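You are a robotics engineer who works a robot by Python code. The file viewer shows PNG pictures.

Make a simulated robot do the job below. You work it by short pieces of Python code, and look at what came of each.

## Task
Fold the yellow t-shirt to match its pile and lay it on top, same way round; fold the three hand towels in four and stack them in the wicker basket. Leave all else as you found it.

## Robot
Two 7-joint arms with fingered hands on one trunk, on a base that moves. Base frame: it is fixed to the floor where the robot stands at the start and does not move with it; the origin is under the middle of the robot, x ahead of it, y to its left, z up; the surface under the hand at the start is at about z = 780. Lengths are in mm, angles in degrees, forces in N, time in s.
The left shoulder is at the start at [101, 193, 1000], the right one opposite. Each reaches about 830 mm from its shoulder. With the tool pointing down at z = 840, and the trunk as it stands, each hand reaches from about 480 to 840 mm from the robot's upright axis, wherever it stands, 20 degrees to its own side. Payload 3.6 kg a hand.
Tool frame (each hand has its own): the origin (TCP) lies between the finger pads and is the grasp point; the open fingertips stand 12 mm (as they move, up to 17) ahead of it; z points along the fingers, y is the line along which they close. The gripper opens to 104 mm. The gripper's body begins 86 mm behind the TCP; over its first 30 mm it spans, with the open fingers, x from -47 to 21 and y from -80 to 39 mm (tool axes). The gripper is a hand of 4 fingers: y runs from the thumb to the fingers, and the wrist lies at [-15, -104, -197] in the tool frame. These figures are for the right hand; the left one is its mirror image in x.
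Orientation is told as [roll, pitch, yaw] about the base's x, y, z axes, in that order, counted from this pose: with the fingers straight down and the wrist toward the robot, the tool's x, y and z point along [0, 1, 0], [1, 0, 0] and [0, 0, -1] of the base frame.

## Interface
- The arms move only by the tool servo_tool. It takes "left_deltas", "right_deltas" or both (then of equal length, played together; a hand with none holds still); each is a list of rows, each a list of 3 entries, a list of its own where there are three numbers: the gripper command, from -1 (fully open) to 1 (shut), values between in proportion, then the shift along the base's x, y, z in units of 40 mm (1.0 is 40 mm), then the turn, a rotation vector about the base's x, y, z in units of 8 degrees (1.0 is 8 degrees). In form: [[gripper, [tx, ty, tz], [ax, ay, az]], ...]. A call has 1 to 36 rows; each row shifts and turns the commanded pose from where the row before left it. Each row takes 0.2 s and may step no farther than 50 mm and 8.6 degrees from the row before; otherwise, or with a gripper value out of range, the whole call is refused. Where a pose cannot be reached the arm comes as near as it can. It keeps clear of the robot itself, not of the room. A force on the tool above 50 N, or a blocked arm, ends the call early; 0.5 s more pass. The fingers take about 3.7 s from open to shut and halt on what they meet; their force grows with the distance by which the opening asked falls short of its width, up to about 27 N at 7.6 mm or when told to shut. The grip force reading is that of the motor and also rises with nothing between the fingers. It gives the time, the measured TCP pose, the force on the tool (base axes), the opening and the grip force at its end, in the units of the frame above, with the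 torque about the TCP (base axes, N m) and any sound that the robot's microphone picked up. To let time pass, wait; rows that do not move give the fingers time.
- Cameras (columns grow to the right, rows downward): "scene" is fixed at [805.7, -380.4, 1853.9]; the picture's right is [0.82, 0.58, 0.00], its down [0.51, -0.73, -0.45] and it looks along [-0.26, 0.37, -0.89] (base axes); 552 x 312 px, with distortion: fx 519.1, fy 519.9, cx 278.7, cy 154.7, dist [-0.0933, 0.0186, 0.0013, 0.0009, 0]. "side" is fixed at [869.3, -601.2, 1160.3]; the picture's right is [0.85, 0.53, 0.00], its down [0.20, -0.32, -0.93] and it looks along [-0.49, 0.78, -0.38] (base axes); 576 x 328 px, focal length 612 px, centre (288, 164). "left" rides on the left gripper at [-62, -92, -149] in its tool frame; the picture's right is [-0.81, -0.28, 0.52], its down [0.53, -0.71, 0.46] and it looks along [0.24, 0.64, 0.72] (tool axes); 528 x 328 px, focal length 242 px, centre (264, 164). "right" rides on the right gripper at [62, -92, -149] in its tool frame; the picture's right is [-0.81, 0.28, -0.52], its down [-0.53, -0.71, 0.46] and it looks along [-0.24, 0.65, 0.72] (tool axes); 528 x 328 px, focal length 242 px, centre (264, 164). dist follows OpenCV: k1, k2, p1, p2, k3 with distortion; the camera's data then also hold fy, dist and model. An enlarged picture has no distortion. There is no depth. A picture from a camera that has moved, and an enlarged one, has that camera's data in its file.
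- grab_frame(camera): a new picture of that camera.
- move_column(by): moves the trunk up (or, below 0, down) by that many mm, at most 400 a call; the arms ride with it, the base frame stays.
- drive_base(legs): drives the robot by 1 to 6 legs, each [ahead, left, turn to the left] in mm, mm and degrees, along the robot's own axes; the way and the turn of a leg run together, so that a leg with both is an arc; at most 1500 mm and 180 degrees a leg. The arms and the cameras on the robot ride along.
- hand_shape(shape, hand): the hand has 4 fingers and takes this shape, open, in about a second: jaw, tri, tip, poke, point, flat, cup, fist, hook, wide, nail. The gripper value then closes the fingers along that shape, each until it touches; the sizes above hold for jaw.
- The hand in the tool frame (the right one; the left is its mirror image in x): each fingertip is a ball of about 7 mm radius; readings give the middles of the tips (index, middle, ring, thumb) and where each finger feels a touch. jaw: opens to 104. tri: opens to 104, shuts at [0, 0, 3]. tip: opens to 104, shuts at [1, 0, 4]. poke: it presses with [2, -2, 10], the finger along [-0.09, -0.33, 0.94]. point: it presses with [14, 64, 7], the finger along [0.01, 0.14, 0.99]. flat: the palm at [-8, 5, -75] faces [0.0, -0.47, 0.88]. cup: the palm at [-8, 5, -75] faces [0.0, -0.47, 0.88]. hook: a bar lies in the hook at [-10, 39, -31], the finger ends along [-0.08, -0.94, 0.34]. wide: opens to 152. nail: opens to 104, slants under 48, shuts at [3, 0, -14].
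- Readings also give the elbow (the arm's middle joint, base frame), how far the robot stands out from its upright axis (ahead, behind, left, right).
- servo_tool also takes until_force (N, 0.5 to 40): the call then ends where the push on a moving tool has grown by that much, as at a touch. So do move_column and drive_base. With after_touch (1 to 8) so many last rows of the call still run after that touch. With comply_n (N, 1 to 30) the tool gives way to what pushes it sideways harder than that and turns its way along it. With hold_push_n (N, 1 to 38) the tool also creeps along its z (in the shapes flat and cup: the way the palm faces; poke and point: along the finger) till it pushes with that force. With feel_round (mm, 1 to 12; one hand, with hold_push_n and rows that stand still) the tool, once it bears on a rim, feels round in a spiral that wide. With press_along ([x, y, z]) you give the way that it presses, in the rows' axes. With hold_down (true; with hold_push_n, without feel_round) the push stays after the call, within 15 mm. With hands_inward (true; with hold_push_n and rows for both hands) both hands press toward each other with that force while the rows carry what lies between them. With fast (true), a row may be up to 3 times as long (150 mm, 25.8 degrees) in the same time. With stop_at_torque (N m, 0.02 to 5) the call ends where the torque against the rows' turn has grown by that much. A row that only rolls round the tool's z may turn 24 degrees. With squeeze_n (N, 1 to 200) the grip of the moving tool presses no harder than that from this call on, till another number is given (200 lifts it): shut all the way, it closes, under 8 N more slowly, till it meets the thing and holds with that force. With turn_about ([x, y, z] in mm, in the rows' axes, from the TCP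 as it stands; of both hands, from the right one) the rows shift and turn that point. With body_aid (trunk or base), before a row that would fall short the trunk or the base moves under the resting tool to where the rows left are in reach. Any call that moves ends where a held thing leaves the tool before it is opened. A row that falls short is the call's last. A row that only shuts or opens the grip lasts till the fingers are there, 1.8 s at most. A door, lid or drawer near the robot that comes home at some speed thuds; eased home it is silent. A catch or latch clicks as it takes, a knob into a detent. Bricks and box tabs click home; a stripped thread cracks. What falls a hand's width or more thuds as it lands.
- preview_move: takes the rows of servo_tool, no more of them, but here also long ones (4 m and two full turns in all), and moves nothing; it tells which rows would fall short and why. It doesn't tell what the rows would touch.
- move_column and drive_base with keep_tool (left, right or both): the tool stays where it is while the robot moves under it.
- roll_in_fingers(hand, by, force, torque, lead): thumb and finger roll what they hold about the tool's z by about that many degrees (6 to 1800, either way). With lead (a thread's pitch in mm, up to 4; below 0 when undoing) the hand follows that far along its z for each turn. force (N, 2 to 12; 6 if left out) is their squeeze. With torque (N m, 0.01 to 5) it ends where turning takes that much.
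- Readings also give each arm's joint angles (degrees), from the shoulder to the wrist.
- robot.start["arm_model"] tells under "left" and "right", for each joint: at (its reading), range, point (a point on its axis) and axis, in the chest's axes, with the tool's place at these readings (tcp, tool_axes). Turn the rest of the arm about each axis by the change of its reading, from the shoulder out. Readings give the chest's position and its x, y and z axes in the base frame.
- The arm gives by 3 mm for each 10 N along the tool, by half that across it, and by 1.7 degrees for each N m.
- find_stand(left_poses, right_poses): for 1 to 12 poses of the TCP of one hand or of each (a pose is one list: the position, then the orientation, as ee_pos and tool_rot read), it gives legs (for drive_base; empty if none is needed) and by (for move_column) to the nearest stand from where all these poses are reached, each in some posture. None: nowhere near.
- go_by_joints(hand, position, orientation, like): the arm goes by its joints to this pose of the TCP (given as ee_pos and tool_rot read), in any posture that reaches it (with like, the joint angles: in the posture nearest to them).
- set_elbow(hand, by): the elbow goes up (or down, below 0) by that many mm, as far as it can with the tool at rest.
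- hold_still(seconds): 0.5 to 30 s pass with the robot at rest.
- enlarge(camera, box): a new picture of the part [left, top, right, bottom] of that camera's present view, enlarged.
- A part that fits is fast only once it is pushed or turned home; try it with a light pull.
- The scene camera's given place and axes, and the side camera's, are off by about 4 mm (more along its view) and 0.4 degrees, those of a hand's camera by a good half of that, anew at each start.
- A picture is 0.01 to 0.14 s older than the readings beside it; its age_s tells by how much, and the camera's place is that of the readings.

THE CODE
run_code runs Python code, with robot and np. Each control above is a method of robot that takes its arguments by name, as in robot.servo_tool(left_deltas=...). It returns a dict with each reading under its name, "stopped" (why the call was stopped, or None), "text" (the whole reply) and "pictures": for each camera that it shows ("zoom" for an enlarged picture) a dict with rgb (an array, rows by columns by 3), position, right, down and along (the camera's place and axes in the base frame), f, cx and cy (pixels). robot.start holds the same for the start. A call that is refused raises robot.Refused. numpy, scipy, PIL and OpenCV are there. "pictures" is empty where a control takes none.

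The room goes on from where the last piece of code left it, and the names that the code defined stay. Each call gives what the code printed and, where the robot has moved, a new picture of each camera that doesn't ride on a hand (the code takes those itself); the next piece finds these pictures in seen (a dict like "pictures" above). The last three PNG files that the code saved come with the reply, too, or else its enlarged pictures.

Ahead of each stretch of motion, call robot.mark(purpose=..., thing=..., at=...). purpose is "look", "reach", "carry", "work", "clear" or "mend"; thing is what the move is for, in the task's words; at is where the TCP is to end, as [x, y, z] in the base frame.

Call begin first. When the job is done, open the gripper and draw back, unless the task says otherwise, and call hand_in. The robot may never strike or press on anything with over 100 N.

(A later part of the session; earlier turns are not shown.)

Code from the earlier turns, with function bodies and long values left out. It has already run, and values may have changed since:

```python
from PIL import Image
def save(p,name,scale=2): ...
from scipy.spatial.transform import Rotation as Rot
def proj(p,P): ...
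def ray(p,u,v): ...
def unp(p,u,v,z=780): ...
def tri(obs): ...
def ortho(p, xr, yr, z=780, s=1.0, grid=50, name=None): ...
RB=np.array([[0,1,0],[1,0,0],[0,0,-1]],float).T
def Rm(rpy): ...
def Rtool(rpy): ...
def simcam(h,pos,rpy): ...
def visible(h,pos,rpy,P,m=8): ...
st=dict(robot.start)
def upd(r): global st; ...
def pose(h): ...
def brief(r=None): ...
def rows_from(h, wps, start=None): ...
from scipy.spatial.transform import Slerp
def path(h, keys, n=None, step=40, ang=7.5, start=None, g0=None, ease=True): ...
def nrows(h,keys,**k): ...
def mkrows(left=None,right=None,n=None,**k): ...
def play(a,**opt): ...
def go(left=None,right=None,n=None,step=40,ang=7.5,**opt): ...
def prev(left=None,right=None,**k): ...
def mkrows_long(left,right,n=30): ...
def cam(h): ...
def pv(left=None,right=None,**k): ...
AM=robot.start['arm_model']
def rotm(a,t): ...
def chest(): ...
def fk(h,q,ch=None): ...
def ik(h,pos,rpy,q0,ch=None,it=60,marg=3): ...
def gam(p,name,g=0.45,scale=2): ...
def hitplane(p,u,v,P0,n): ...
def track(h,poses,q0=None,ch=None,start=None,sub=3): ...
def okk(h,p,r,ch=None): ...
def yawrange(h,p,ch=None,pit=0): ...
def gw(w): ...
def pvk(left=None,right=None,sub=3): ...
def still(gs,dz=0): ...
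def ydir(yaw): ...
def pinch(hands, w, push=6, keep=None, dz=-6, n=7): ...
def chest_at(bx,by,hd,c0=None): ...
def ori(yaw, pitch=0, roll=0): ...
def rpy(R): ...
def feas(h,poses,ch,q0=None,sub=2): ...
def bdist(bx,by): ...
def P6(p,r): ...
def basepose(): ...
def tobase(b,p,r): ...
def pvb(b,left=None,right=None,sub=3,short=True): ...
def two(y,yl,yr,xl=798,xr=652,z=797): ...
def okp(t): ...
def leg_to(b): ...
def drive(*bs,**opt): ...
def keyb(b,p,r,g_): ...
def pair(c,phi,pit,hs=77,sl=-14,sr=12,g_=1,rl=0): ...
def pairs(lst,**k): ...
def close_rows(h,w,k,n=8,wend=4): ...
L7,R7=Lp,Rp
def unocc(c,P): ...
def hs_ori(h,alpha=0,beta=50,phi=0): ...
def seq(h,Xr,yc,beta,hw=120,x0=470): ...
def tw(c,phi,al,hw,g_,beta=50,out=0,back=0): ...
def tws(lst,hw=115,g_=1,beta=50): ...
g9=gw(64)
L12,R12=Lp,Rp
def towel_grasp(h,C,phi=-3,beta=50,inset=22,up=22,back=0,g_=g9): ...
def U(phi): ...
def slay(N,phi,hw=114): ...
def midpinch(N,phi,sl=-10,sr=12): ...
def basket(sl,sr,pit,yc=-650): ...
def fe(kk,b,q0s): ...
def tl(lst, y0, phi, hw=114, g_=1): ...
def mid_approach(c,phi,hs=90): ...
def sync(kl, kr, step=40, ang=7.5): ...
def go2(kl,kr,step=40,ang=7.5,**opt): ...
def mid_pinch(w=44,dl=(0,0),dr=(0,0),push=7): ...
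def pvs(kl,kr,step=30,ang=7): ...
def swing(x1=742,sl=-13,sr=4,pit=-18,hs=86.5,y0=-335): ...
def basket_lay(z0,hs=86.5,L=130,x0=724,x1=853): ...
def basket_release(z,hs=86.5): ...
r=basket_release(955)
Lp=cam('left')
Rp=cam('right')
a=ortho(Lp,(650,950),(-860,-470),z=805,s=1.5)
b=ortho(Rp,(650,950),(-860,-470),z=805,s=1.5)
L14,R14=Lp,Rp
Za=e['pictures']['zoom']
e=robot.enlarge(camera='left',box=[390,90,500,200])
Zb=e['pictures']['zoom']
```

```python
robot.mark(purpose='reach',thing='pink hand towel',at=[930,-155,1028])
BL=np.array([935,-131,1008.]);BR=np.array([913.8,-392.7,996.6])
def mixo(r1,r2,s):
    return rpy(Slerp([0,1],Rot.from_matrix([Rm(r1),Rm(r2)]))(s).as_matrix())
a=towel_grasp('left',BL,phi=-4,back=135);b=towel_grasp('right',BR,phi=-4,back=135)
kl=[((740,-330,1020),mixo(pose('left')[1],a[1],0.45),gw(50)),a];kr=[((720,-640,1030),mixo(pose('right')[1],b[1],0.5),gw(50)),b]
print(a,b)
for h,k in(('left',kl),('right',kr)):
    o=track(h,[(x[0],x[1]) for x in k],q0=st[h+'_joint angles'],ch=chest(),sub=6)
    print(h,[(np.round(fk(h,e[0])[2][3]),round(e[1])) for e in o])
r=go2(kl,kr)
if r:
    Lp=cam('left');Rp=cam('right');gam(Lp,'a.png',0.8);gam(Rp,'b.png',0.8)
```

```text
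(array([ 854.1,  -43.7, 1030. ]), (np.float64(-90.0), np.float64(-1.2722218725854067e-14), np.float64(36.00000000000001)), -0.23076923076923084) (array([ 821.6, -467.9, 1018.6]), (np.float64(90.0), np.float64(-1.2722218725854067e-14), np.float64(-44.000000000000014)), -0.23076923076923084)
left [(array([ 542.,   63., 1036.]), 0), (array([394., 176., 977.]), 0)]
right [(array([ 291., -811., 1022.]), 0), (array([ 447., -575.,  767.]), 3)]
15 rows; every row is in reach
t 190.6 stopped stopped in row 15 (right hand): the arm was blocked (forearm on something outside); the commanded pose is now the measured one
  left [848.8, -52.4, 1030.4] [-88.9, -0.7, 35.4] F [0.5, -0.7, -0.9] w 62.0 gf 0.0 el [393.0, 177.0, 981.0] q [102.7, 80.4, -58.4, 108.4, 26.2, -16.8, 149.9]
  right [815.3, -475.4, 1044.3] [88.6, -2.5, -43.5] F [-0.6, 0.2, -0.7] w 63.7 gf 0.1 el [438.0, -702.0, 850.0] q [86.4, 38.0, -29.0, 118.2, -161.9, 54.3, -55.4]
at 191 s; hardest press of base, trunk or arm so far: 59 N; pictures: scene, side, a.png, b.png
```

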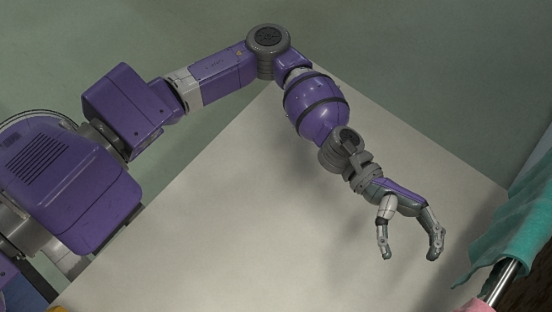

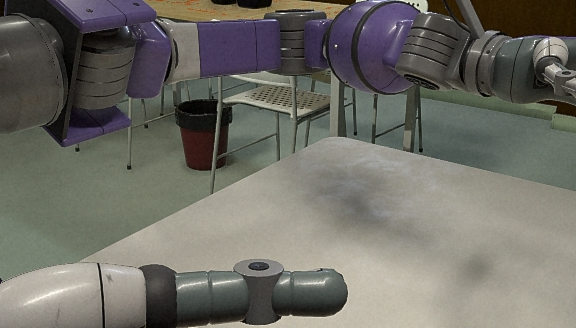

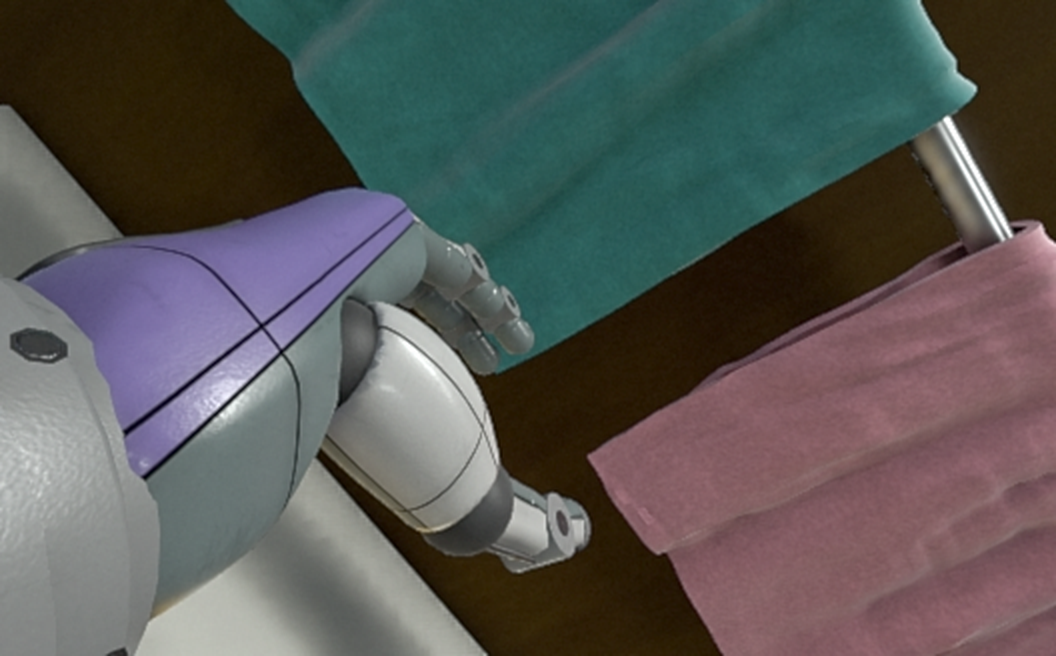

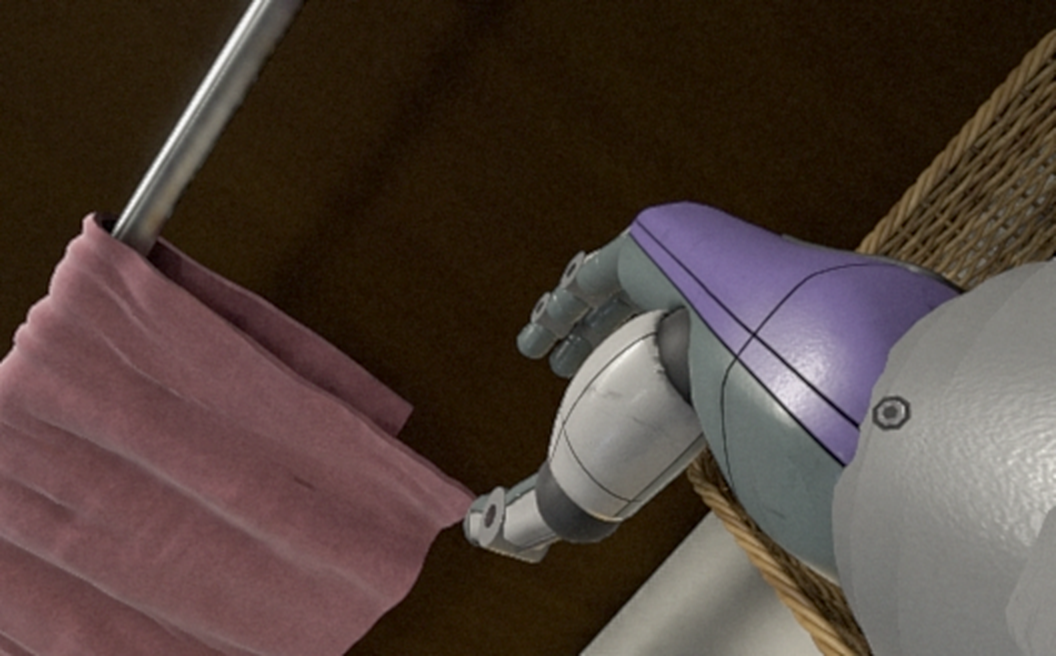

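```python
print(r['text'])
def elb(h,keys,sub=5):
    o=track(h,[(x[0],x[1]) for x in keys],q0=st[h+'_joint angles'],ch=chest(),sub=sub)
    return [(np.round(fk(h,e[0])[2][3]),np.round(e[0]),round(e[1])) for e in o]
p=pose('right')[0]
for dz,al in((100,0),(60,25),(100,25),(30,35)):
    ks=[(p+[0,0,dz*s],rpy(hs_ori('right',al*s,50,-4))) for s in(0.33,0.66,1)]
    print(dz,al);[print('   ',*e) for e in elb('right',ks)]
```

```text
clock: 190.6
left_ee_pos: [848.8, -52.4, 1030.4]
left_tool_rot: [-88.9, -0.7, 35.4]
left_force: [0.5, -0.7, -0.9]
left_wrist_torque: [-0.03, -0.13, 0.01]
left_grip_width: 62.0
left_grip_force: 0.0
left_shape: jaw
left_fingertips: [[-6.0, 38.5, 4.4], [10.7, 38.9, 4.1], [28.1, 39.7, 0.4], [0.0, -39.3, 3.3]]
left_joint angles: [102.7, 80.4, -58.4, 108.4, 26.2, -16.8, 149.9]
left_elbow: [393.0, 177.0, 981.0]
right_ee_pos: [815.3, -475.4, 1044.3]
right_tool_rot: [88.6, -2.5, -43.5]
right_force: [-0.6, 0.2, -0.7]
right_wrist_torque: [0.03, -0.06, -0.08]
right_grip_width: 63.7
right_grip_force: 0.1
right_shape: jaw
right_fingertips: [[6.2, 38.6, 3.6], [-10.7, 38.7, 4.4], [-28.2, 39.2, 0.0], [-0.4, -39.8, 2.4]]
right_joint angles: [86.4, 38.0, -29.0, 118.2, -161.9, 54.3, -55.4]
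right_elbow: [438.0, -702.0, 850.0]
left joints allow a turn about the tool's z of: [0.0, -160.0]
right joints allow a turn about the tool's z of: [310.0, 0.0]
the right forearm leant on something, up to 103 N
trunk travel left (down, up): [-227.0, 309.0]
robot x, y, heading: [167.9, -302.1, -5.8]
stands out: [710.0, 290.0, 560.0, 450.0]
chest position: [252.8, -307.8, 1012.2]
chest axes: [[0.7847, -0.0781, -0.6149], [0.0991, 0.9951, 0.0001], [0.6119, -0.061, 0.7886]]
hardest press of base, trunk or arm so far: 59 N
stops so far: 2
stopped in row 15 (right hand): the arm was blocked (forearm on something outside); the commanded pose is now the measured one
100 0
    [ 455. -695.  864.] [  91.   36.  -28.  117. -159.   59.  -55.] 0
    [ 469. -693.  886.] [  97.   35.  -28.  116. -155.   63.  -56.] 0
    [ 483. -689.  909.] [ 103.   34.  -28.  113. -152.   66.  -58.] 0
60 25
    [ 460. -699.  880.] [  95.   37.  -29.  117. -152.   67.  -55.] 0
    [ 481. -693.  914.] [ 103.   35.  -30.  112. -143.   78.  -56.] 0
    [ 500. -682.  951.] [ 112.   33.  -30.  106. -135.   88.  -57.] 0
100 25
    [ 466. -698.  888.] [  97.   37.  -29.  116. -150.   68.  -55.] 0
    [ 491. -689.  932.] [ 108.   34.  -30.  110. -141.   80.  -56.] 0
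    [ 510. -673.  981.] [ 119.   30.  -30.  101. -133.   90.  -58.] 0
30 35
    [ 461. -700.  882.] [  95.   37.  -30.  116. -149.   70.  -54.] 0
    [ 484. -692.  918.] [ 105.   35.  -30.  111. -139.   82.  -55.] 0
    [ 505. -677.  956.] [ 113.   31.  -31.  101. -130.   94.  -56.] 0
at 191 s; hardest press of base, trunk or arm so far: 59 N; pictures: none, as the robot has not moved
```

```python
def elbow_check(a):
    out={}
    for k,rows in a.items():
        h=k.split('_')[0];p,r_=pose(h);R=Rm(r_);q=np.array(st[h+'_joint angles'],float);ch=chest();lo=(9999,None);mg=99
        rg=np.array(AM[h]['range'])
        for row in rows:
            p=p+np.array(row[1])*40;R=Rot.from_rotvec(np.array(row[2])*8,degrees=True).as_matrix()@R
            q,ep,er=ik(h,p,R,q,ch,it=30,marg=1);e=fk(h,q,ch)[2][3]
            if e[2]<lo[0]:lo=(round(e[2]),np.round(e))
            mg=min(mg,(q[4]-rg[4,0]),(rg[4,1]-q[4]))
        out[h]=(lo[0],lo[1],round(mg))
    return out
def go2(kl,kr,step=40,ang=7.5,zmin=915,**opt):
    if kl and kr:a=sync(kl,kr,step,ang)
    else:a=mkrows(kl,kr,step=step,ang=ang)
    n=len(list(a.values())[0])
    b=a if n<=36 else (sync(kl,kr,48,8.3) if kl and kr else mkrows_long(kl,kr))
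    if len(list(b.values())[0])<=36:
        t=robot.preview_move(**b)['text'];t=' | '.join(l for l in t.split('\n') if 'fingertips' not in l)
    else: t=pvb(None,kl,kr)
    ec=elbow_check(a)
    print(n,'rows;',t,'; lowest elbow, q5 margin',ec)
    if not okp(t) or any(v[0]<zmin for v in ec.values()):print('NOT MOVED');return None
    r=play(a,**opt);brief()
    for l in r['text'].split('\n'):
        if 'leant' in l or 'sound' in l.lower():print(l)
    return r
robot.mark(purpose='mend',thing='right arm, off the shirt pile',at=[815,-475,1095])
p=pose('right')[0]
r=go2(None,[(p+[0,0,30],rpy(hs_ori('right',8,50,-4)),g9),(p+[0,0,50],rpy(hs_ori('right',27,50,-4)),g9)],step=12,ang=4,zmin=845)
e=robot.enlarge(camera='scene',box=[20,280,90,312]); gam(e['pictures']['zoom'],'a.png',0.8)
Rp=cam('right');gam(Rp,'b.png',0.8)
```

```text
8 rows; every row is in reach ; lowest elbow, q5 margin {'right': (864, array([ 448., -701.,  864.]), 7)}
t 192.6 stopped None
  left [848.9, -52.4, 1030.1] [-88.9, -0.7, 35.4] F [0.6, -0.7, -0.8] w 62.0 gf 0.1 el [393.0, 177.0, 981.0] q [102.6, 80.4, -58.4, 108.4, 26.1, -16.8, 149.9]
  right [815.3, -475.5, 1094.3] [71.9, 20.4, -47.1] F [-0.7, 0.2, -0.7] w 63.7 gf 0.1 el [499.0, -683.0, 949.0] q [111.9, 32.8, -30.7, 105.1, -133.9, 88.3, -56.3]
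at 193 s; hardest press of base, trunk or arm so far: 59 N; pictures: scene, side, a.png, b.png
```

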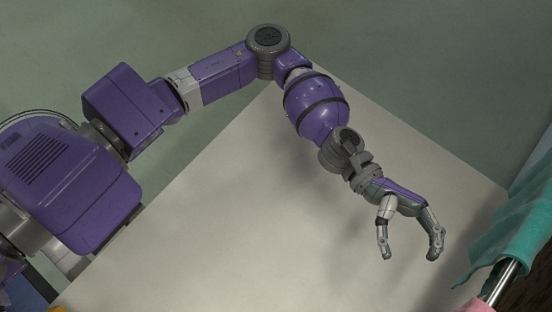

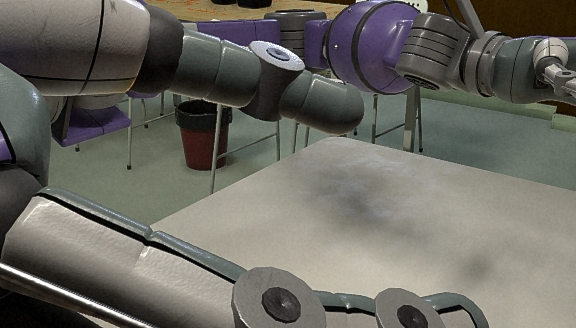

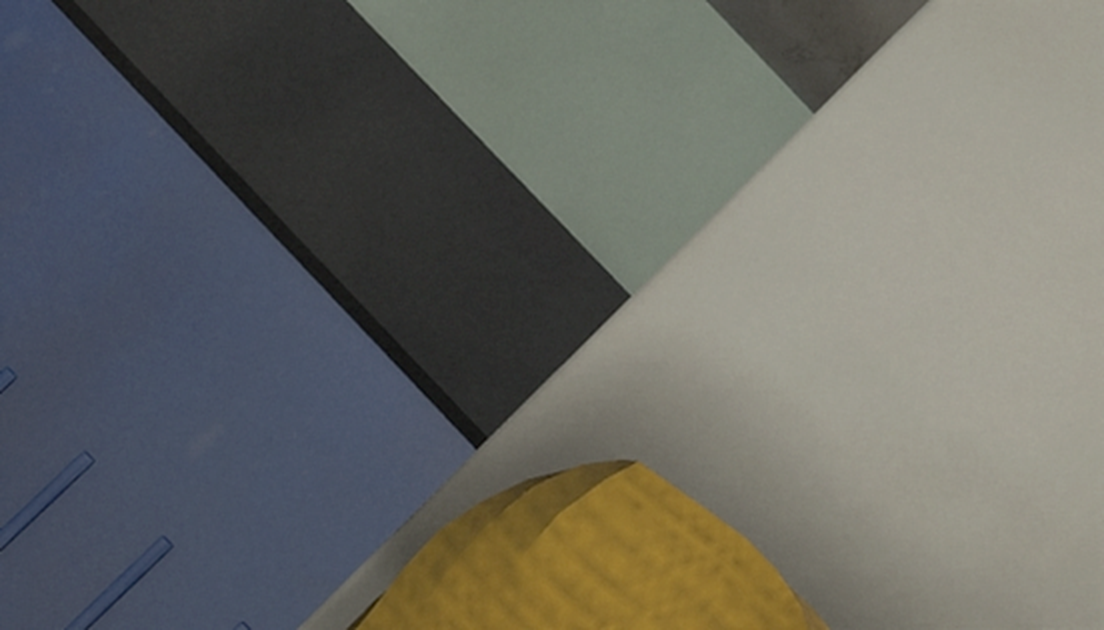

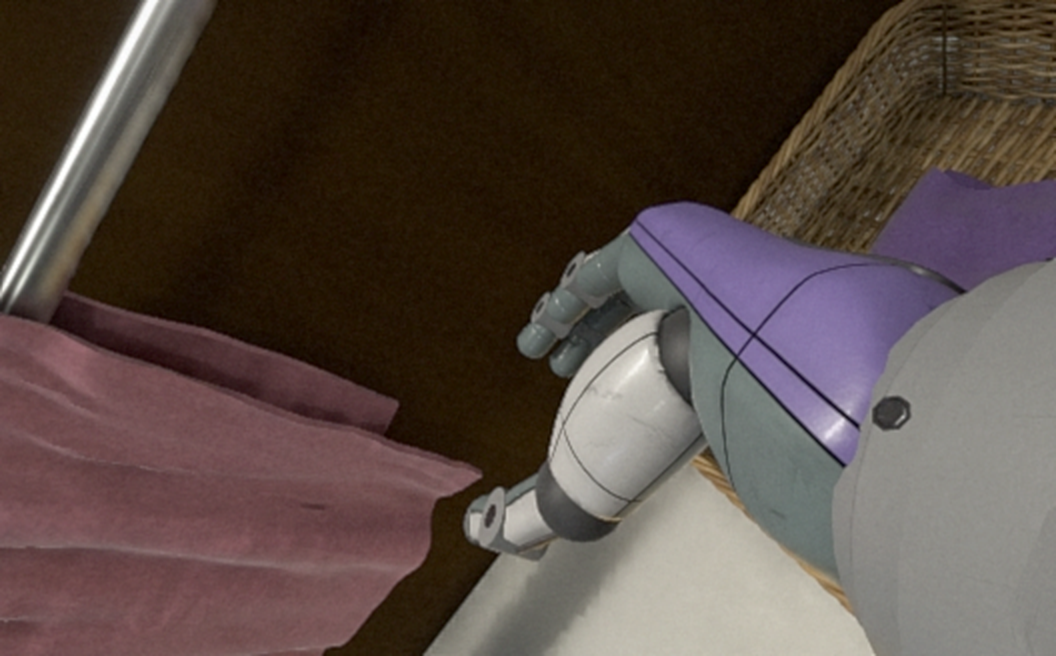

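```python
Lp=cam('left')
BL,e1=tri([(Lp,588/2,456/2),(L12,406/2,120/2),(R7,385/2,247/2)]);print(BL,e1,tri([(Lp,588/2,456/2),(L12,406/2,120/2)]))
BR,e2=tri([(Rp,482/2,474/2),(L12,594/2,425/2),(R12,320/2,622/2)]);print(BR,e2)
def towel_grasp(h,C,phi=-4,beta=50,inset=24,up=22,back=0,g_=g9,al=0):
    s=1 if h=='left' else -1;n=np.array([-np.sin(np.radians(phi)),np.cos(np.radians(phi)),0])
    R=hs_ori(h,al,beta,phi);z=(R@RB)[:,2]
    return (np.array(C)-s*inset*n+[0,0,up]-back*z,rpy(R),g_)
for al in(25,35,45):
    kl=[towel_grasp('left',BL,back=70,al=15),towel_grasp('left',BL,al=15)];kr=[towel_grasp('right',BR,back=70,al=al),towel_grasp('right',BR,al=al)]
    pl,pr=tws([((850,-268,1050),-4,al),((745,-275,1130),-4,al),((650,-280,1220),-4,28),((575,-285,1275),-3,22)],hw=114)
    print(al,elbow_check(sync(kl+pl,kr+pr)),pvs(kl+pl,kr+pr))
    print('   ',[e[0] for e in elb('right',kr+pr)])
```

```text
[ 935.5 -128.  1008.5] [1.9543199785742669, 5.377073819715842, 6.8674771342582694] (array([ 931.4, -123.8, 1008.9]), [0.14397960979301413, 0.1439796097928365])
[ 913.1 -393.   996.4] [0.852317104055437, 0.4899369736007558, 0.9944017133982518]
25 {'left': (988, array([415., 168., 988.]), 72), 'right': (920, array([ 523., -631.,  920.]), 12)} (22, 'every row is in reach')
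    [array([ 517., -643.,  920.]), array([ 538., -595.,  924.]), array([ 526., -626.,  924.]), array([ 531., -636.,  975.]), array([ 493., -668., 1104.]), array([ 449., -683., 1158.])]
35 {'left': (988, array([415., 168., 988.]), 72), 'right': (948, array([ 512., -665.,  948.]), 21)} (22, 'every row is in reach')
    [array([ 531., -629.,  952.]), array([ 548., -585.,  953.]), array([ 536., -617.,  951.]), array([ 537., -626., 1000.]), array([ 493., -668., 1103.]), array([ 449., -683., 1158.])]
45 {'left': (988, array([416., 168., 988.]), 72), 'right': (963, array([ 518., -657.,  963.]), 28)} (23, 'every row is in reach')
    [array([ 543., -611.,  987.]), array([ 555., -569.,  984.]), array([ 544., -604.,  978.]), array([ 530., -635., 1038.]), array([ 493., -668., 1104.]), array([ 449., -683., 1158.])]
at 193 s; hardest press of base, trunk or arm so far: 59 N; pictures: scene, side
```

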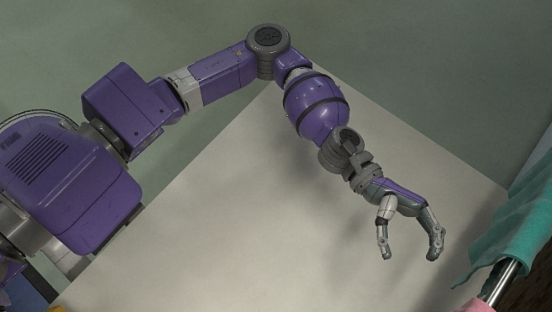

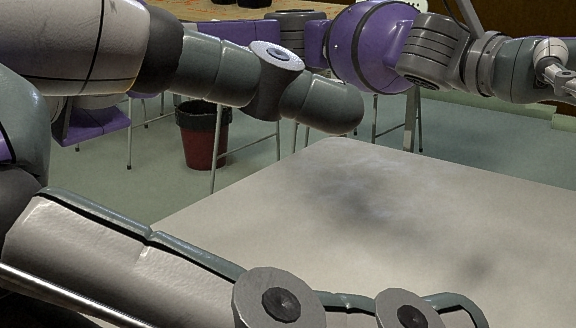

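```python
robot.mark(purpose='reach',thing='pink hand towel',at=[930,-149,1031])
BL=np.array([932,-125,1008.8])
kl=[towel_grasp('left',BL,back=65,al=20),towel_grasp('left',BL,al=22,g_=gw(54))];kr=[towel_grasp('right',BR,back=65,al=35),towel_grasp('right',BR,al=35,up=23,g_=gw(54))]
r=go2(kl,kr,step=18,zmin=935)
if r:
    Lp=cam('left');Rp=cam('right');gam(Lp,'a.png',0.8);gam(Rp,'b.png',0.8)
```

```text
10 rows; every row is in reach ; lowest elbow, q5 margin {'left': (987, array([402., 174., 987.]), 99), 'right': (948, array([ 516., -658.,  948.]), 20)}
t 195.1 stopped None
  left [930.6, -148.9, 1031.0] [-75.2, 16.6, 37.9] F [0.3, -0.3, -1.0] w 53.6 gf 0.2 el [512.0, 102.0, 1003.0] q [126.7, 55.2, -70.2, 89.5, 60.3, -45.4, 124.3]
  right [914.7, -368.5, 1019.1] [65.6, 25.9, -49.7] F [-0.8, 0.2, -0.7] w 53.5 gf 0.0 el [548.0, -586.0, 956.0] q [116.2, 13.8, -43.4, 78.4, -142.9, 78.9, -55.2]
at 196 s; hardest press of base, trunk or arm so far: 59 N; pictures: scene, side, a.png, b.png
```

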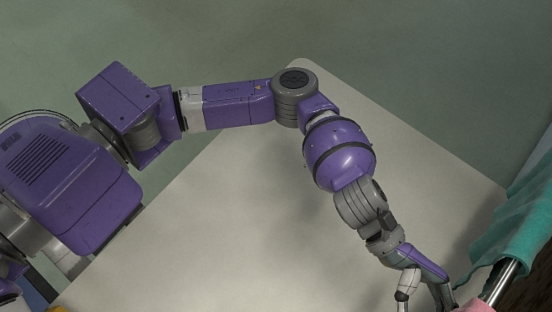

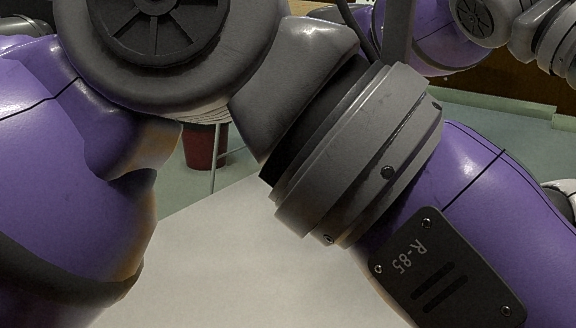

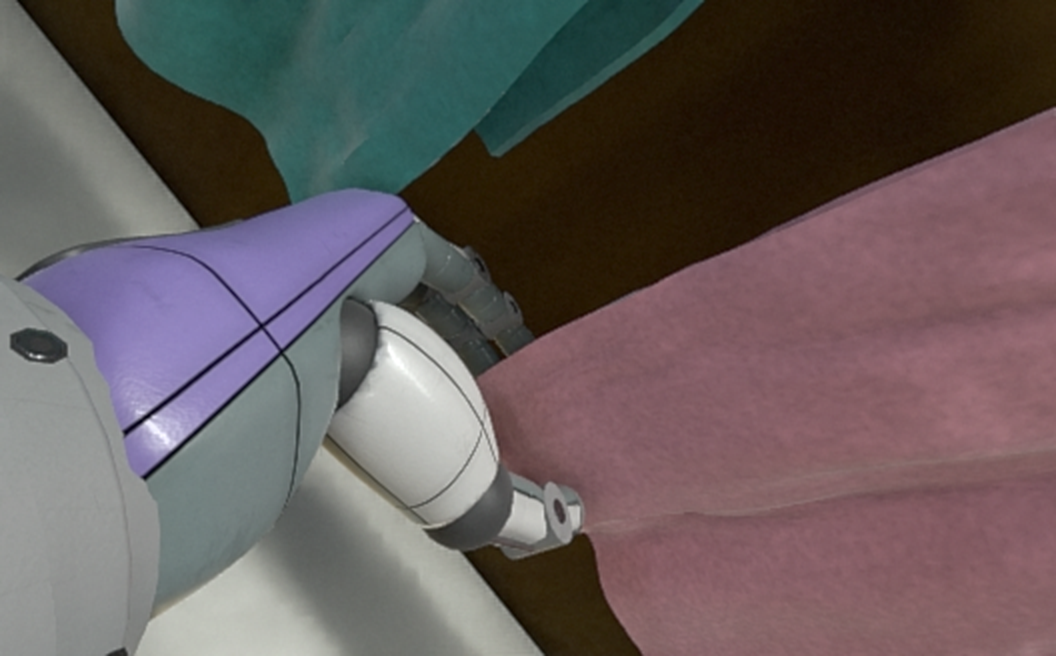

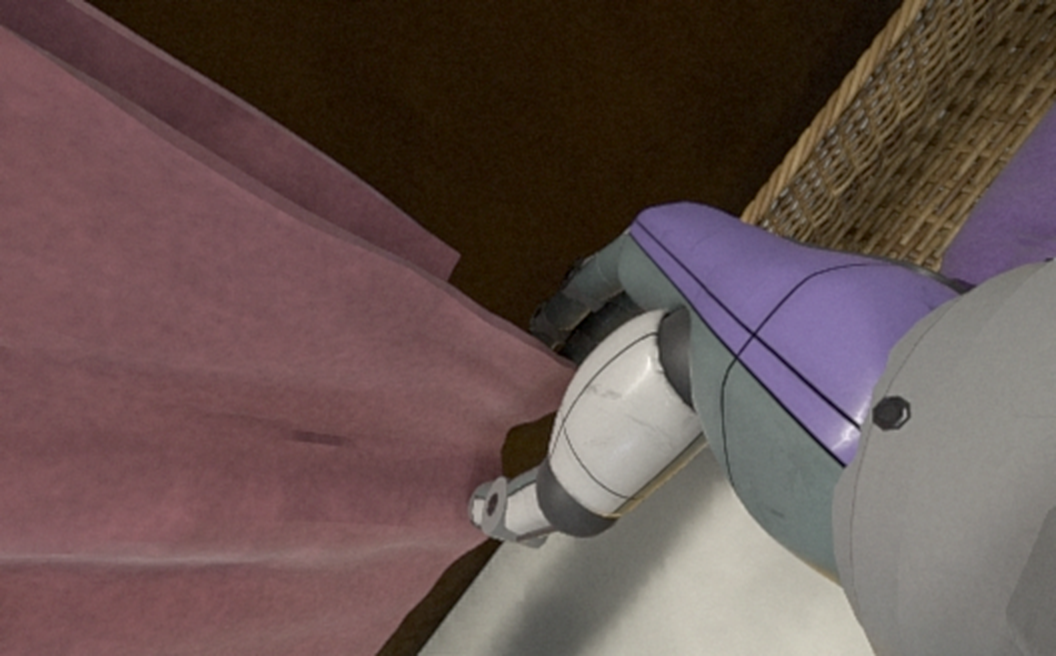

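```python
rows=still(list(np.linspace(gw(54),1,6)[1:])+[1])
play({'left_deltas':rows,'right_deltas':rows});brief();print(st['left_fingertips'],st['right_fingertips'])
robot.mark(purpose='carry',thing='pink hand towel',at=[590,-165,1270])
kl,kr=tws([((865,-262,1052),-4,28,111),((775,-268,1130),-4,30,114)])
kr=[(k[0],rpy(hs_ori('right',35,50,-4)),1) for k in kr]
r=go2(kl,kr,step=20,zmin=935)
if r:
    Lp=cam('left');Rp=cam('right');gam(Lp,'a.png',0.8);gam(Rp,'b.png',0.8)
```

```text
t 200.7 stopped None
  left [930.4, -148.5, 1030.8] [-75.2, 16.6, 38.0] F [0.4, -0.4, -0.8] w 1.1 gf 27.3 el [511.0, 102.0, 1003.0] q [126.6, 55.2, -70.2, 89.6, 60.2, -45.4, 124.4]
  right [914.5, -368.6, 1019.2] [65.6, 25.9, -49.8] F [-0.9, 0.1, -0.6] w 0.8 gf 26.8 el [548.0, -586.0, 956.0] q [116.2, 13.8, -43.4, 78.5, -142.9, 79.0, -55.2]
[[-5.8, 8.4, 3.2], [10.7, 3.6, 1.8], [27.8, 2.3, -0.1], [-1.1, -3.2, 1.0]] [[7.5, 8.0, 2.3], [-10.4, 1.5, 3.5], [-28.7, 1.5, 0.3], [0.3, -4.3, 1.2]]
10 rows; every row is in reach ; lowest elbow, q5 margin {'left': (1007, array([ 505.,  108., 1007.]), 88), 'right': (955, array([ 546., -593.,  955.]), 22)}
t 203.4 stopped None
  left [782.1, -154.5, 1129.9] [-70.1, 22.6, 39.7] F [0.4, -0.4, -0.7] w 1.1 gf 26.9 el [464.0, 136.0, 1052.0] q [142.1, 64.3, -63.8, 111.2, 75.5, -73.4, 133.2]
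  right [766.7, -381.5, 1129.8] [65.6, 25.9, -49.8] F [-0.5, 0.5, -0.2] w 0.0 gf 27.4 el [526.0, -645.0, 1028.0] q [129.0, 25.4, -43.3, 105.1, -125.5, 101.0, -38.5]
at 203 s; hardest press of base, trunk or arm so far: 59 N; pictures: scene, side, a.png, b.png
```

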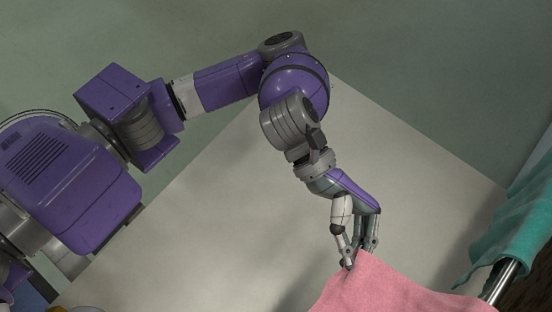

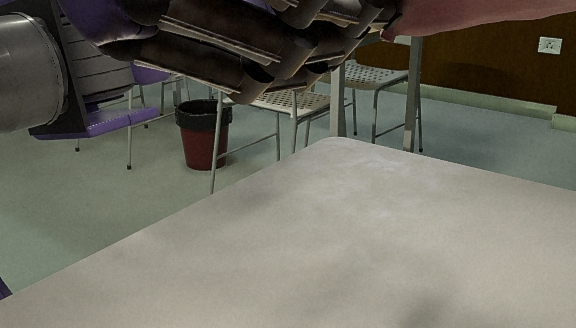

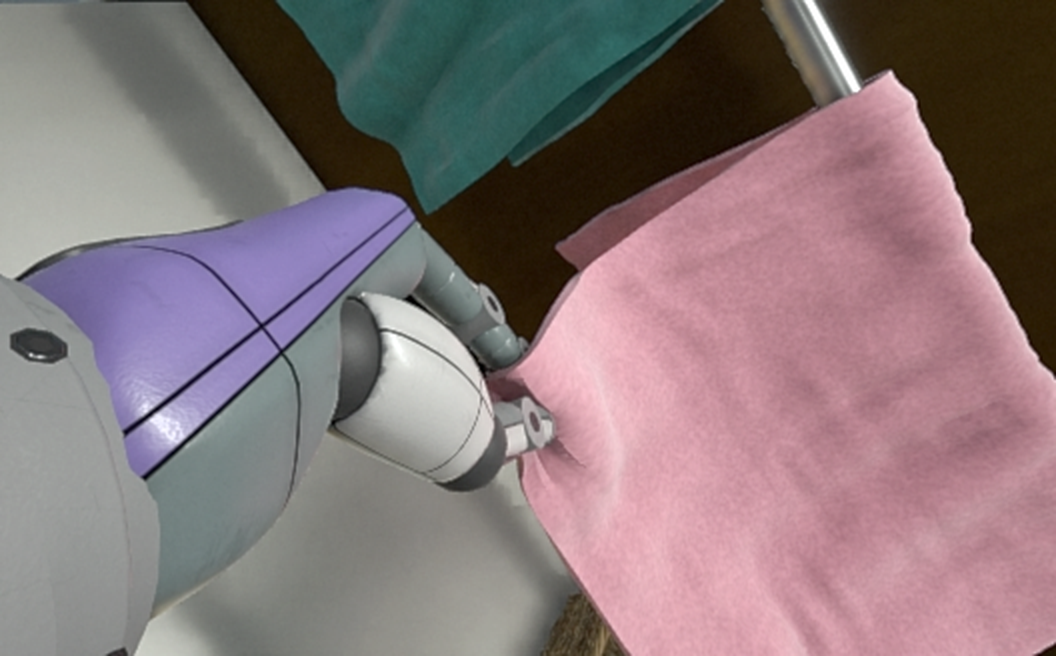

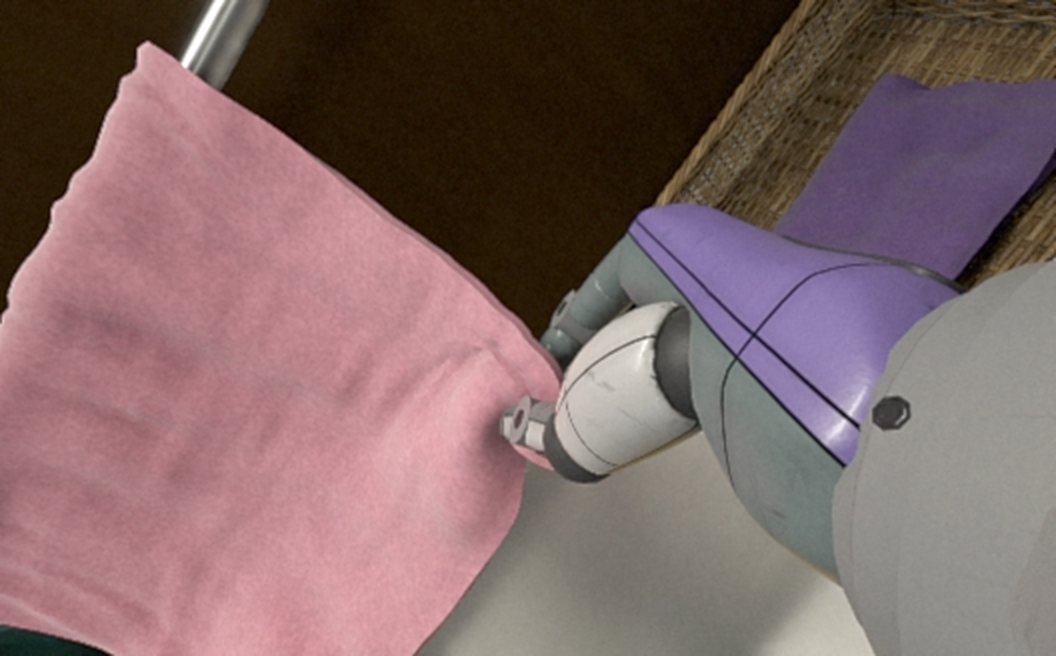

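```python
for end,al in(((555,-285,1320),15),((565,-285,1330),12),((575,-285,1350),8)):
    kl,kr=tws([((665,-275,1225),-4,26,118),(end,-3,al,118)])
    n_,t=pvs(kl,kr);print(end,t)
    if okp(t):break
r=go2(kl,kr,step=20,zmin=935)
if r:
    Lp=cam('left');Rp=cam('right');gam(Lp,'a.png',0.8);gam(Rp,'b.png',0.8)
```

```text
(555, -285, 1320) every row is in reach
16 rows; every row is in reach ; lowest elbow, q5 margin {'left': (1056, array([ 460.,  138., 1056.]), 76), 'right': (1034, array([ 524., -647., 1034.]), 39)}
t 207.1 stopped None
  left [561.4, -167.8, 1320.4] [-80.0, 11.5, 38.1] F [0.3, -0.8, -1.5] w 1.1 gf 26.9 el [448.0, 106.0, 1150.0] q [169.2, 53.2, -41.9, 115.3, 86.3, -107.5, 144.5]
  right [549.0, -403.0, 1320.9] [80.7, 11.9, -43.7] F [-0.6, 0.3, -1.1] w 0.0 gf 26.6 el [429.0, -685.9, 1178.0] q [165.3, 35.5, -40.1, 115.1, -101.9, 109.5, -26.4]
at 208 s; hardest press of base, trunk or arm so far: 59 N; pictures: scene, side, a.png, b.png
```

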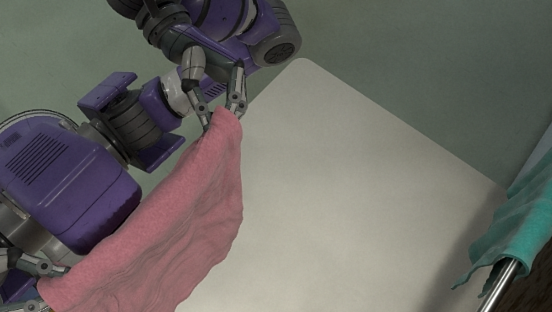

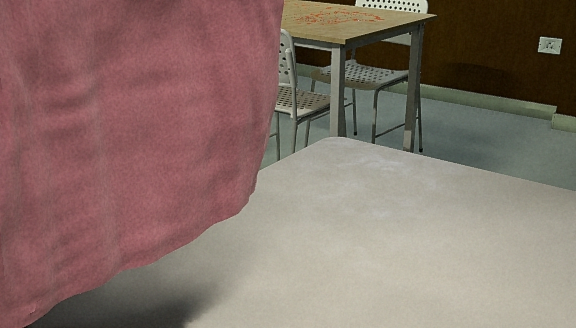

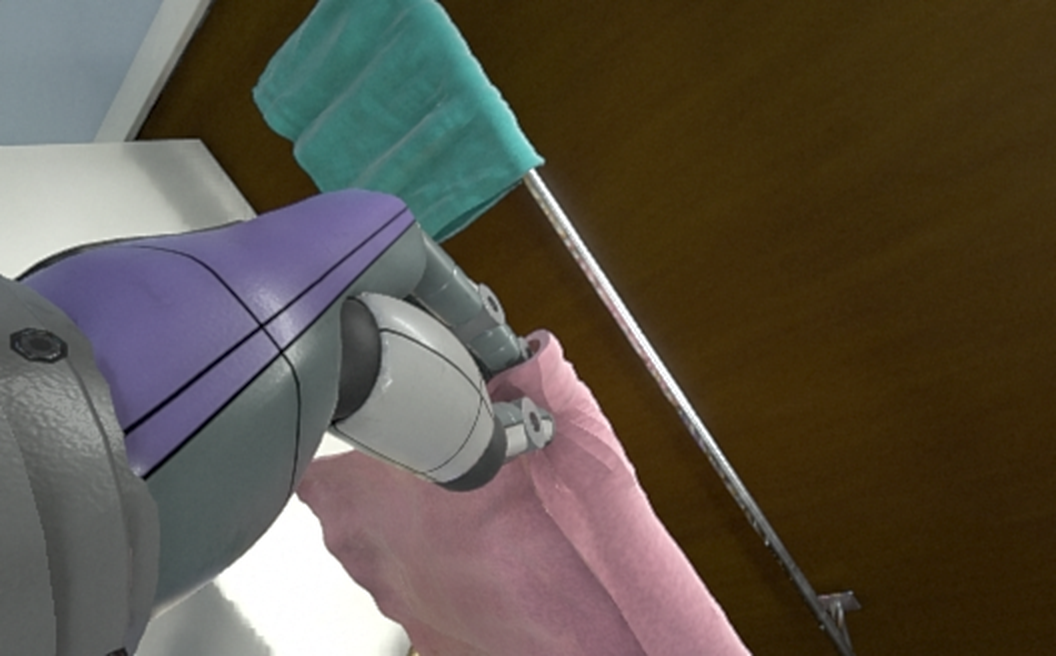

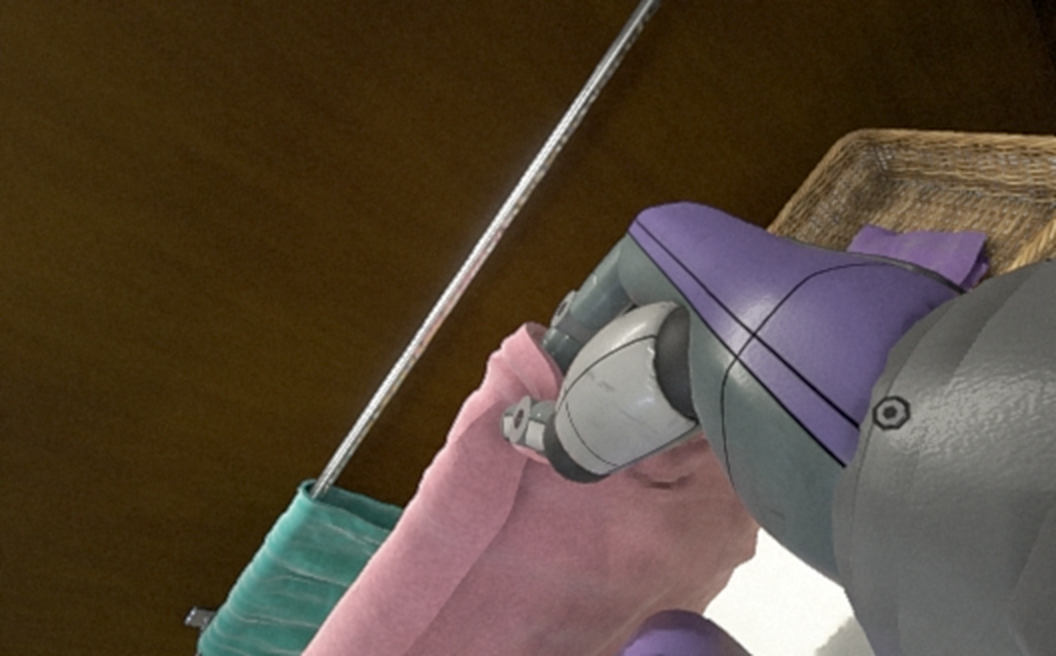

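```python
upd(robot.hold_still(seconds=2.5))
S=cam('scene');D=cam('side');Lp=cam('left');save(S,'a.png');save(D,'b.png');gam(Lp,'c.png',0.8)
```

```text
at 213 s; hardest press of base, trunk or arm so far: 59 N; pictures: scene, side, a.png, b.png, c.png
```

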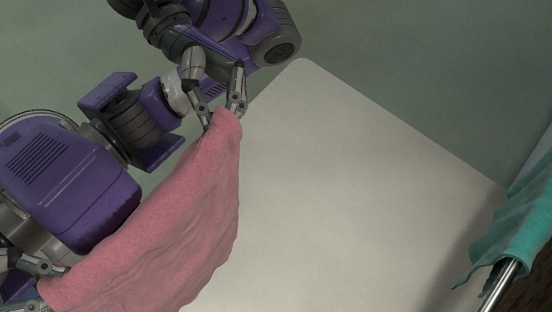

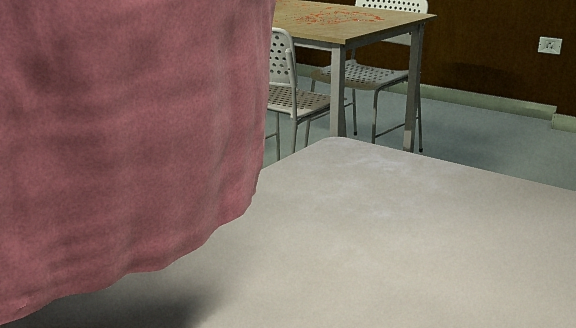

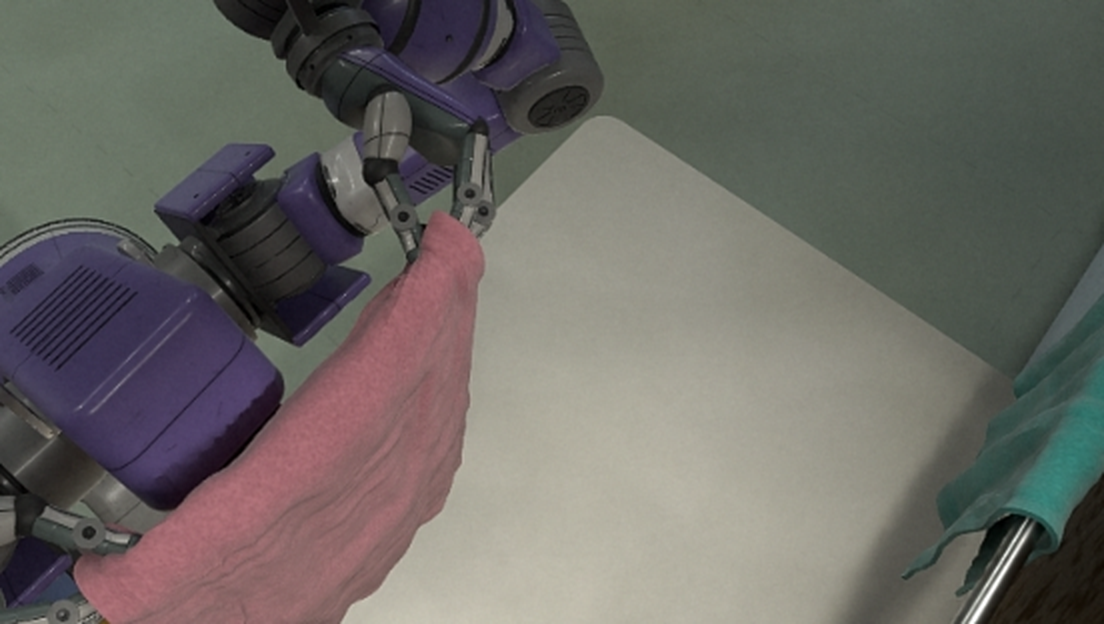

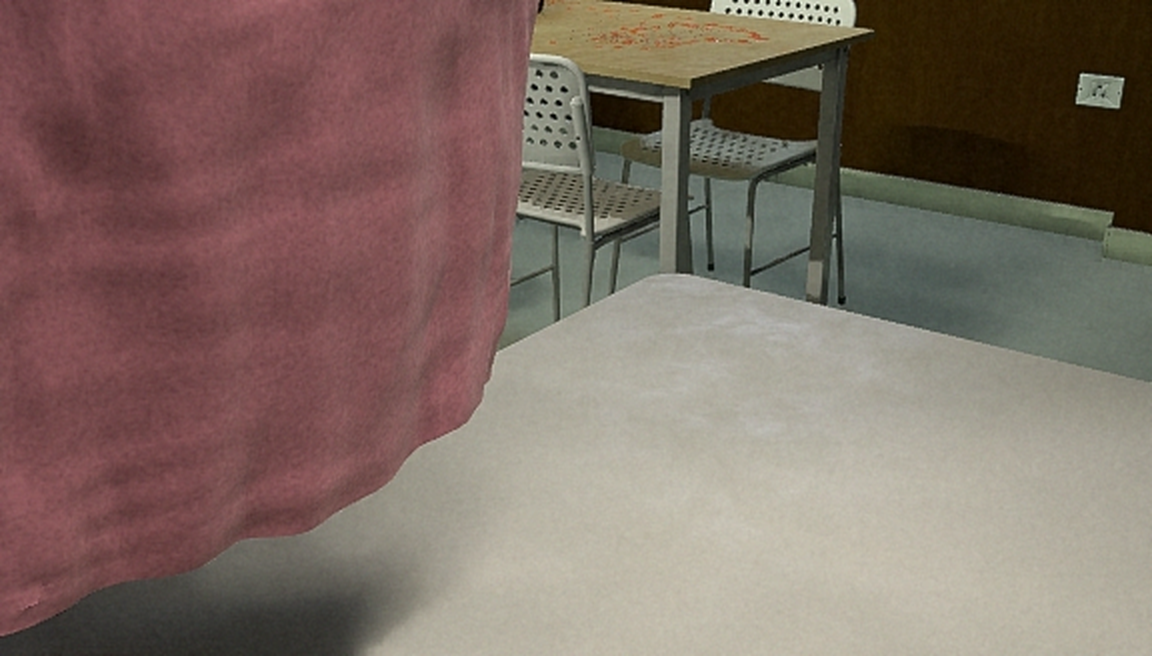

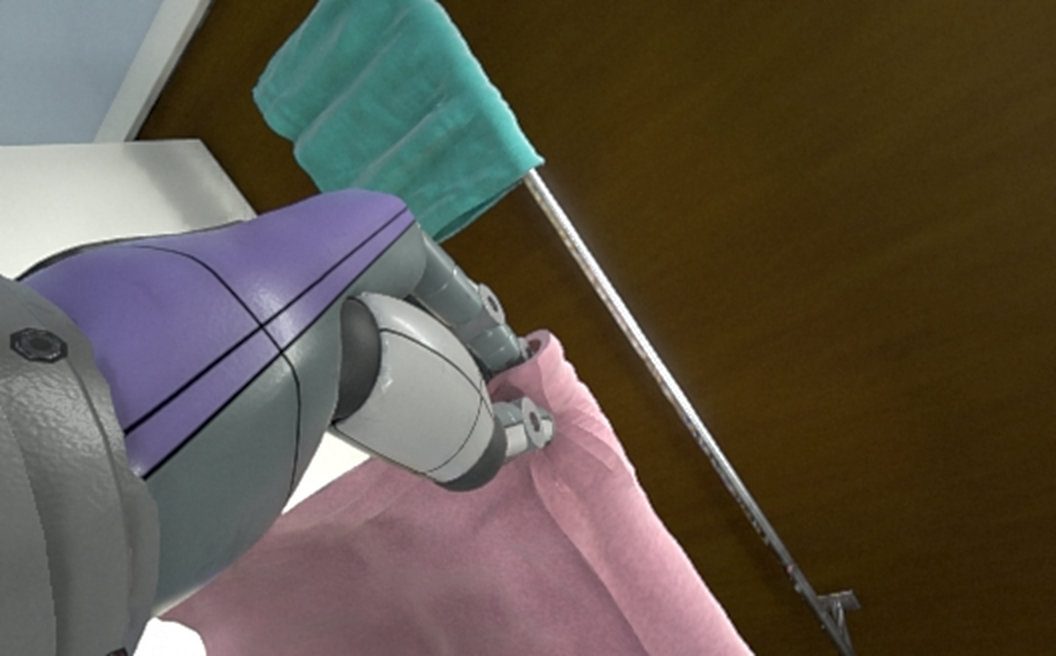

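```python
import inspect
brief()
S=cam('scene'); D=cam('side')
save(S,'S.png'); save(D,'D.png')
```

```text
t 212.5 stopped None
  left [561.6, -167.1, 1319.5] [-80.1, 11.5, 38.1] F [0.5, -0.7, -1.3] w 1.1 gf 27.3 el [448.0, 106.0, 1149.0] q [169.0, 53.4, -41.8, 115.5, 86.4, -107.3, 144.5]
  right [549.0, -403.0, 1320.3] [80.6, 11.5, -43.7] F [-0.9, 0.2, -1.2] w 0.0 gf 27.5 el [429.0, -685.9, 1178.0] q [165.3, 35.6, -40.1, 115.3, -102.0, 109.5, -26.7]
at 214 s; hardest press of base, trunk or arm so far: 59 N; pictures: S.png, D.png
```

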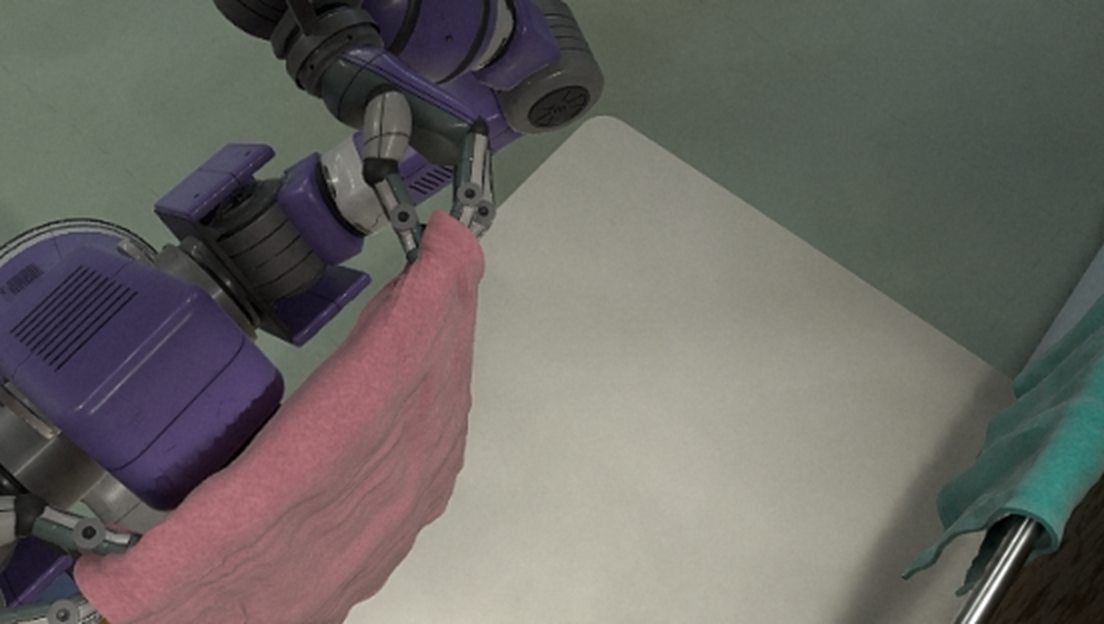

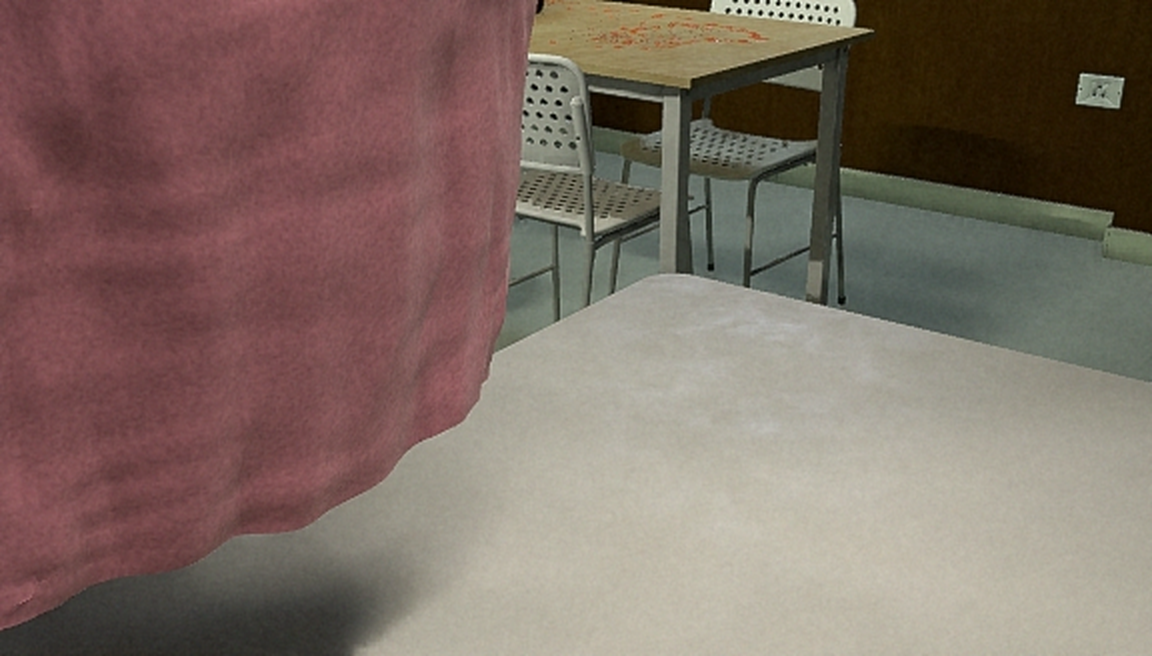

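```python
print(tri([(S,445/2,510/2),(D,468/2,418/2)]))
print(tri([(S,463/2,470/2),(D,488/2,378/2)]))
for uv in [(468,418),(412,445),(385,480),(305,527),(185,565),(60,598),(0,628)]:
    print(uv,hitplane(D,uv[0]/2,uv[1]/2,(572,-285,900),(np.cos(np.radians(-3)),np.sin(np.radians(-3)),0)).round())
L=cam('left');R=cam('right');save(L,'L.png');save(R,'R.png')
```

```text
(array([ 568.2, -219.3,  920. ]), [2.7602393003684056, 2.7602393003682453])
(array([ 555.7, -181.2,  921.3]), [0.7655154526058019, 0.7655154526057036])
(468, 418) [ 575. -224.  924.]
(412, 445) [ 573. -259.  926.]
(385, 480) [ 572. -276.  917.]
(305, 527) [ 570. -319.  917.]
(185, 565) [ 567. -373.  928.]
(60, 598) [ 565. -418.  941.]
(0, 628) [ 564. -437.  941.]
at 214 s; hardest press of base, trunk or arm so far: 59 N; pictures: L.png, R.png
```

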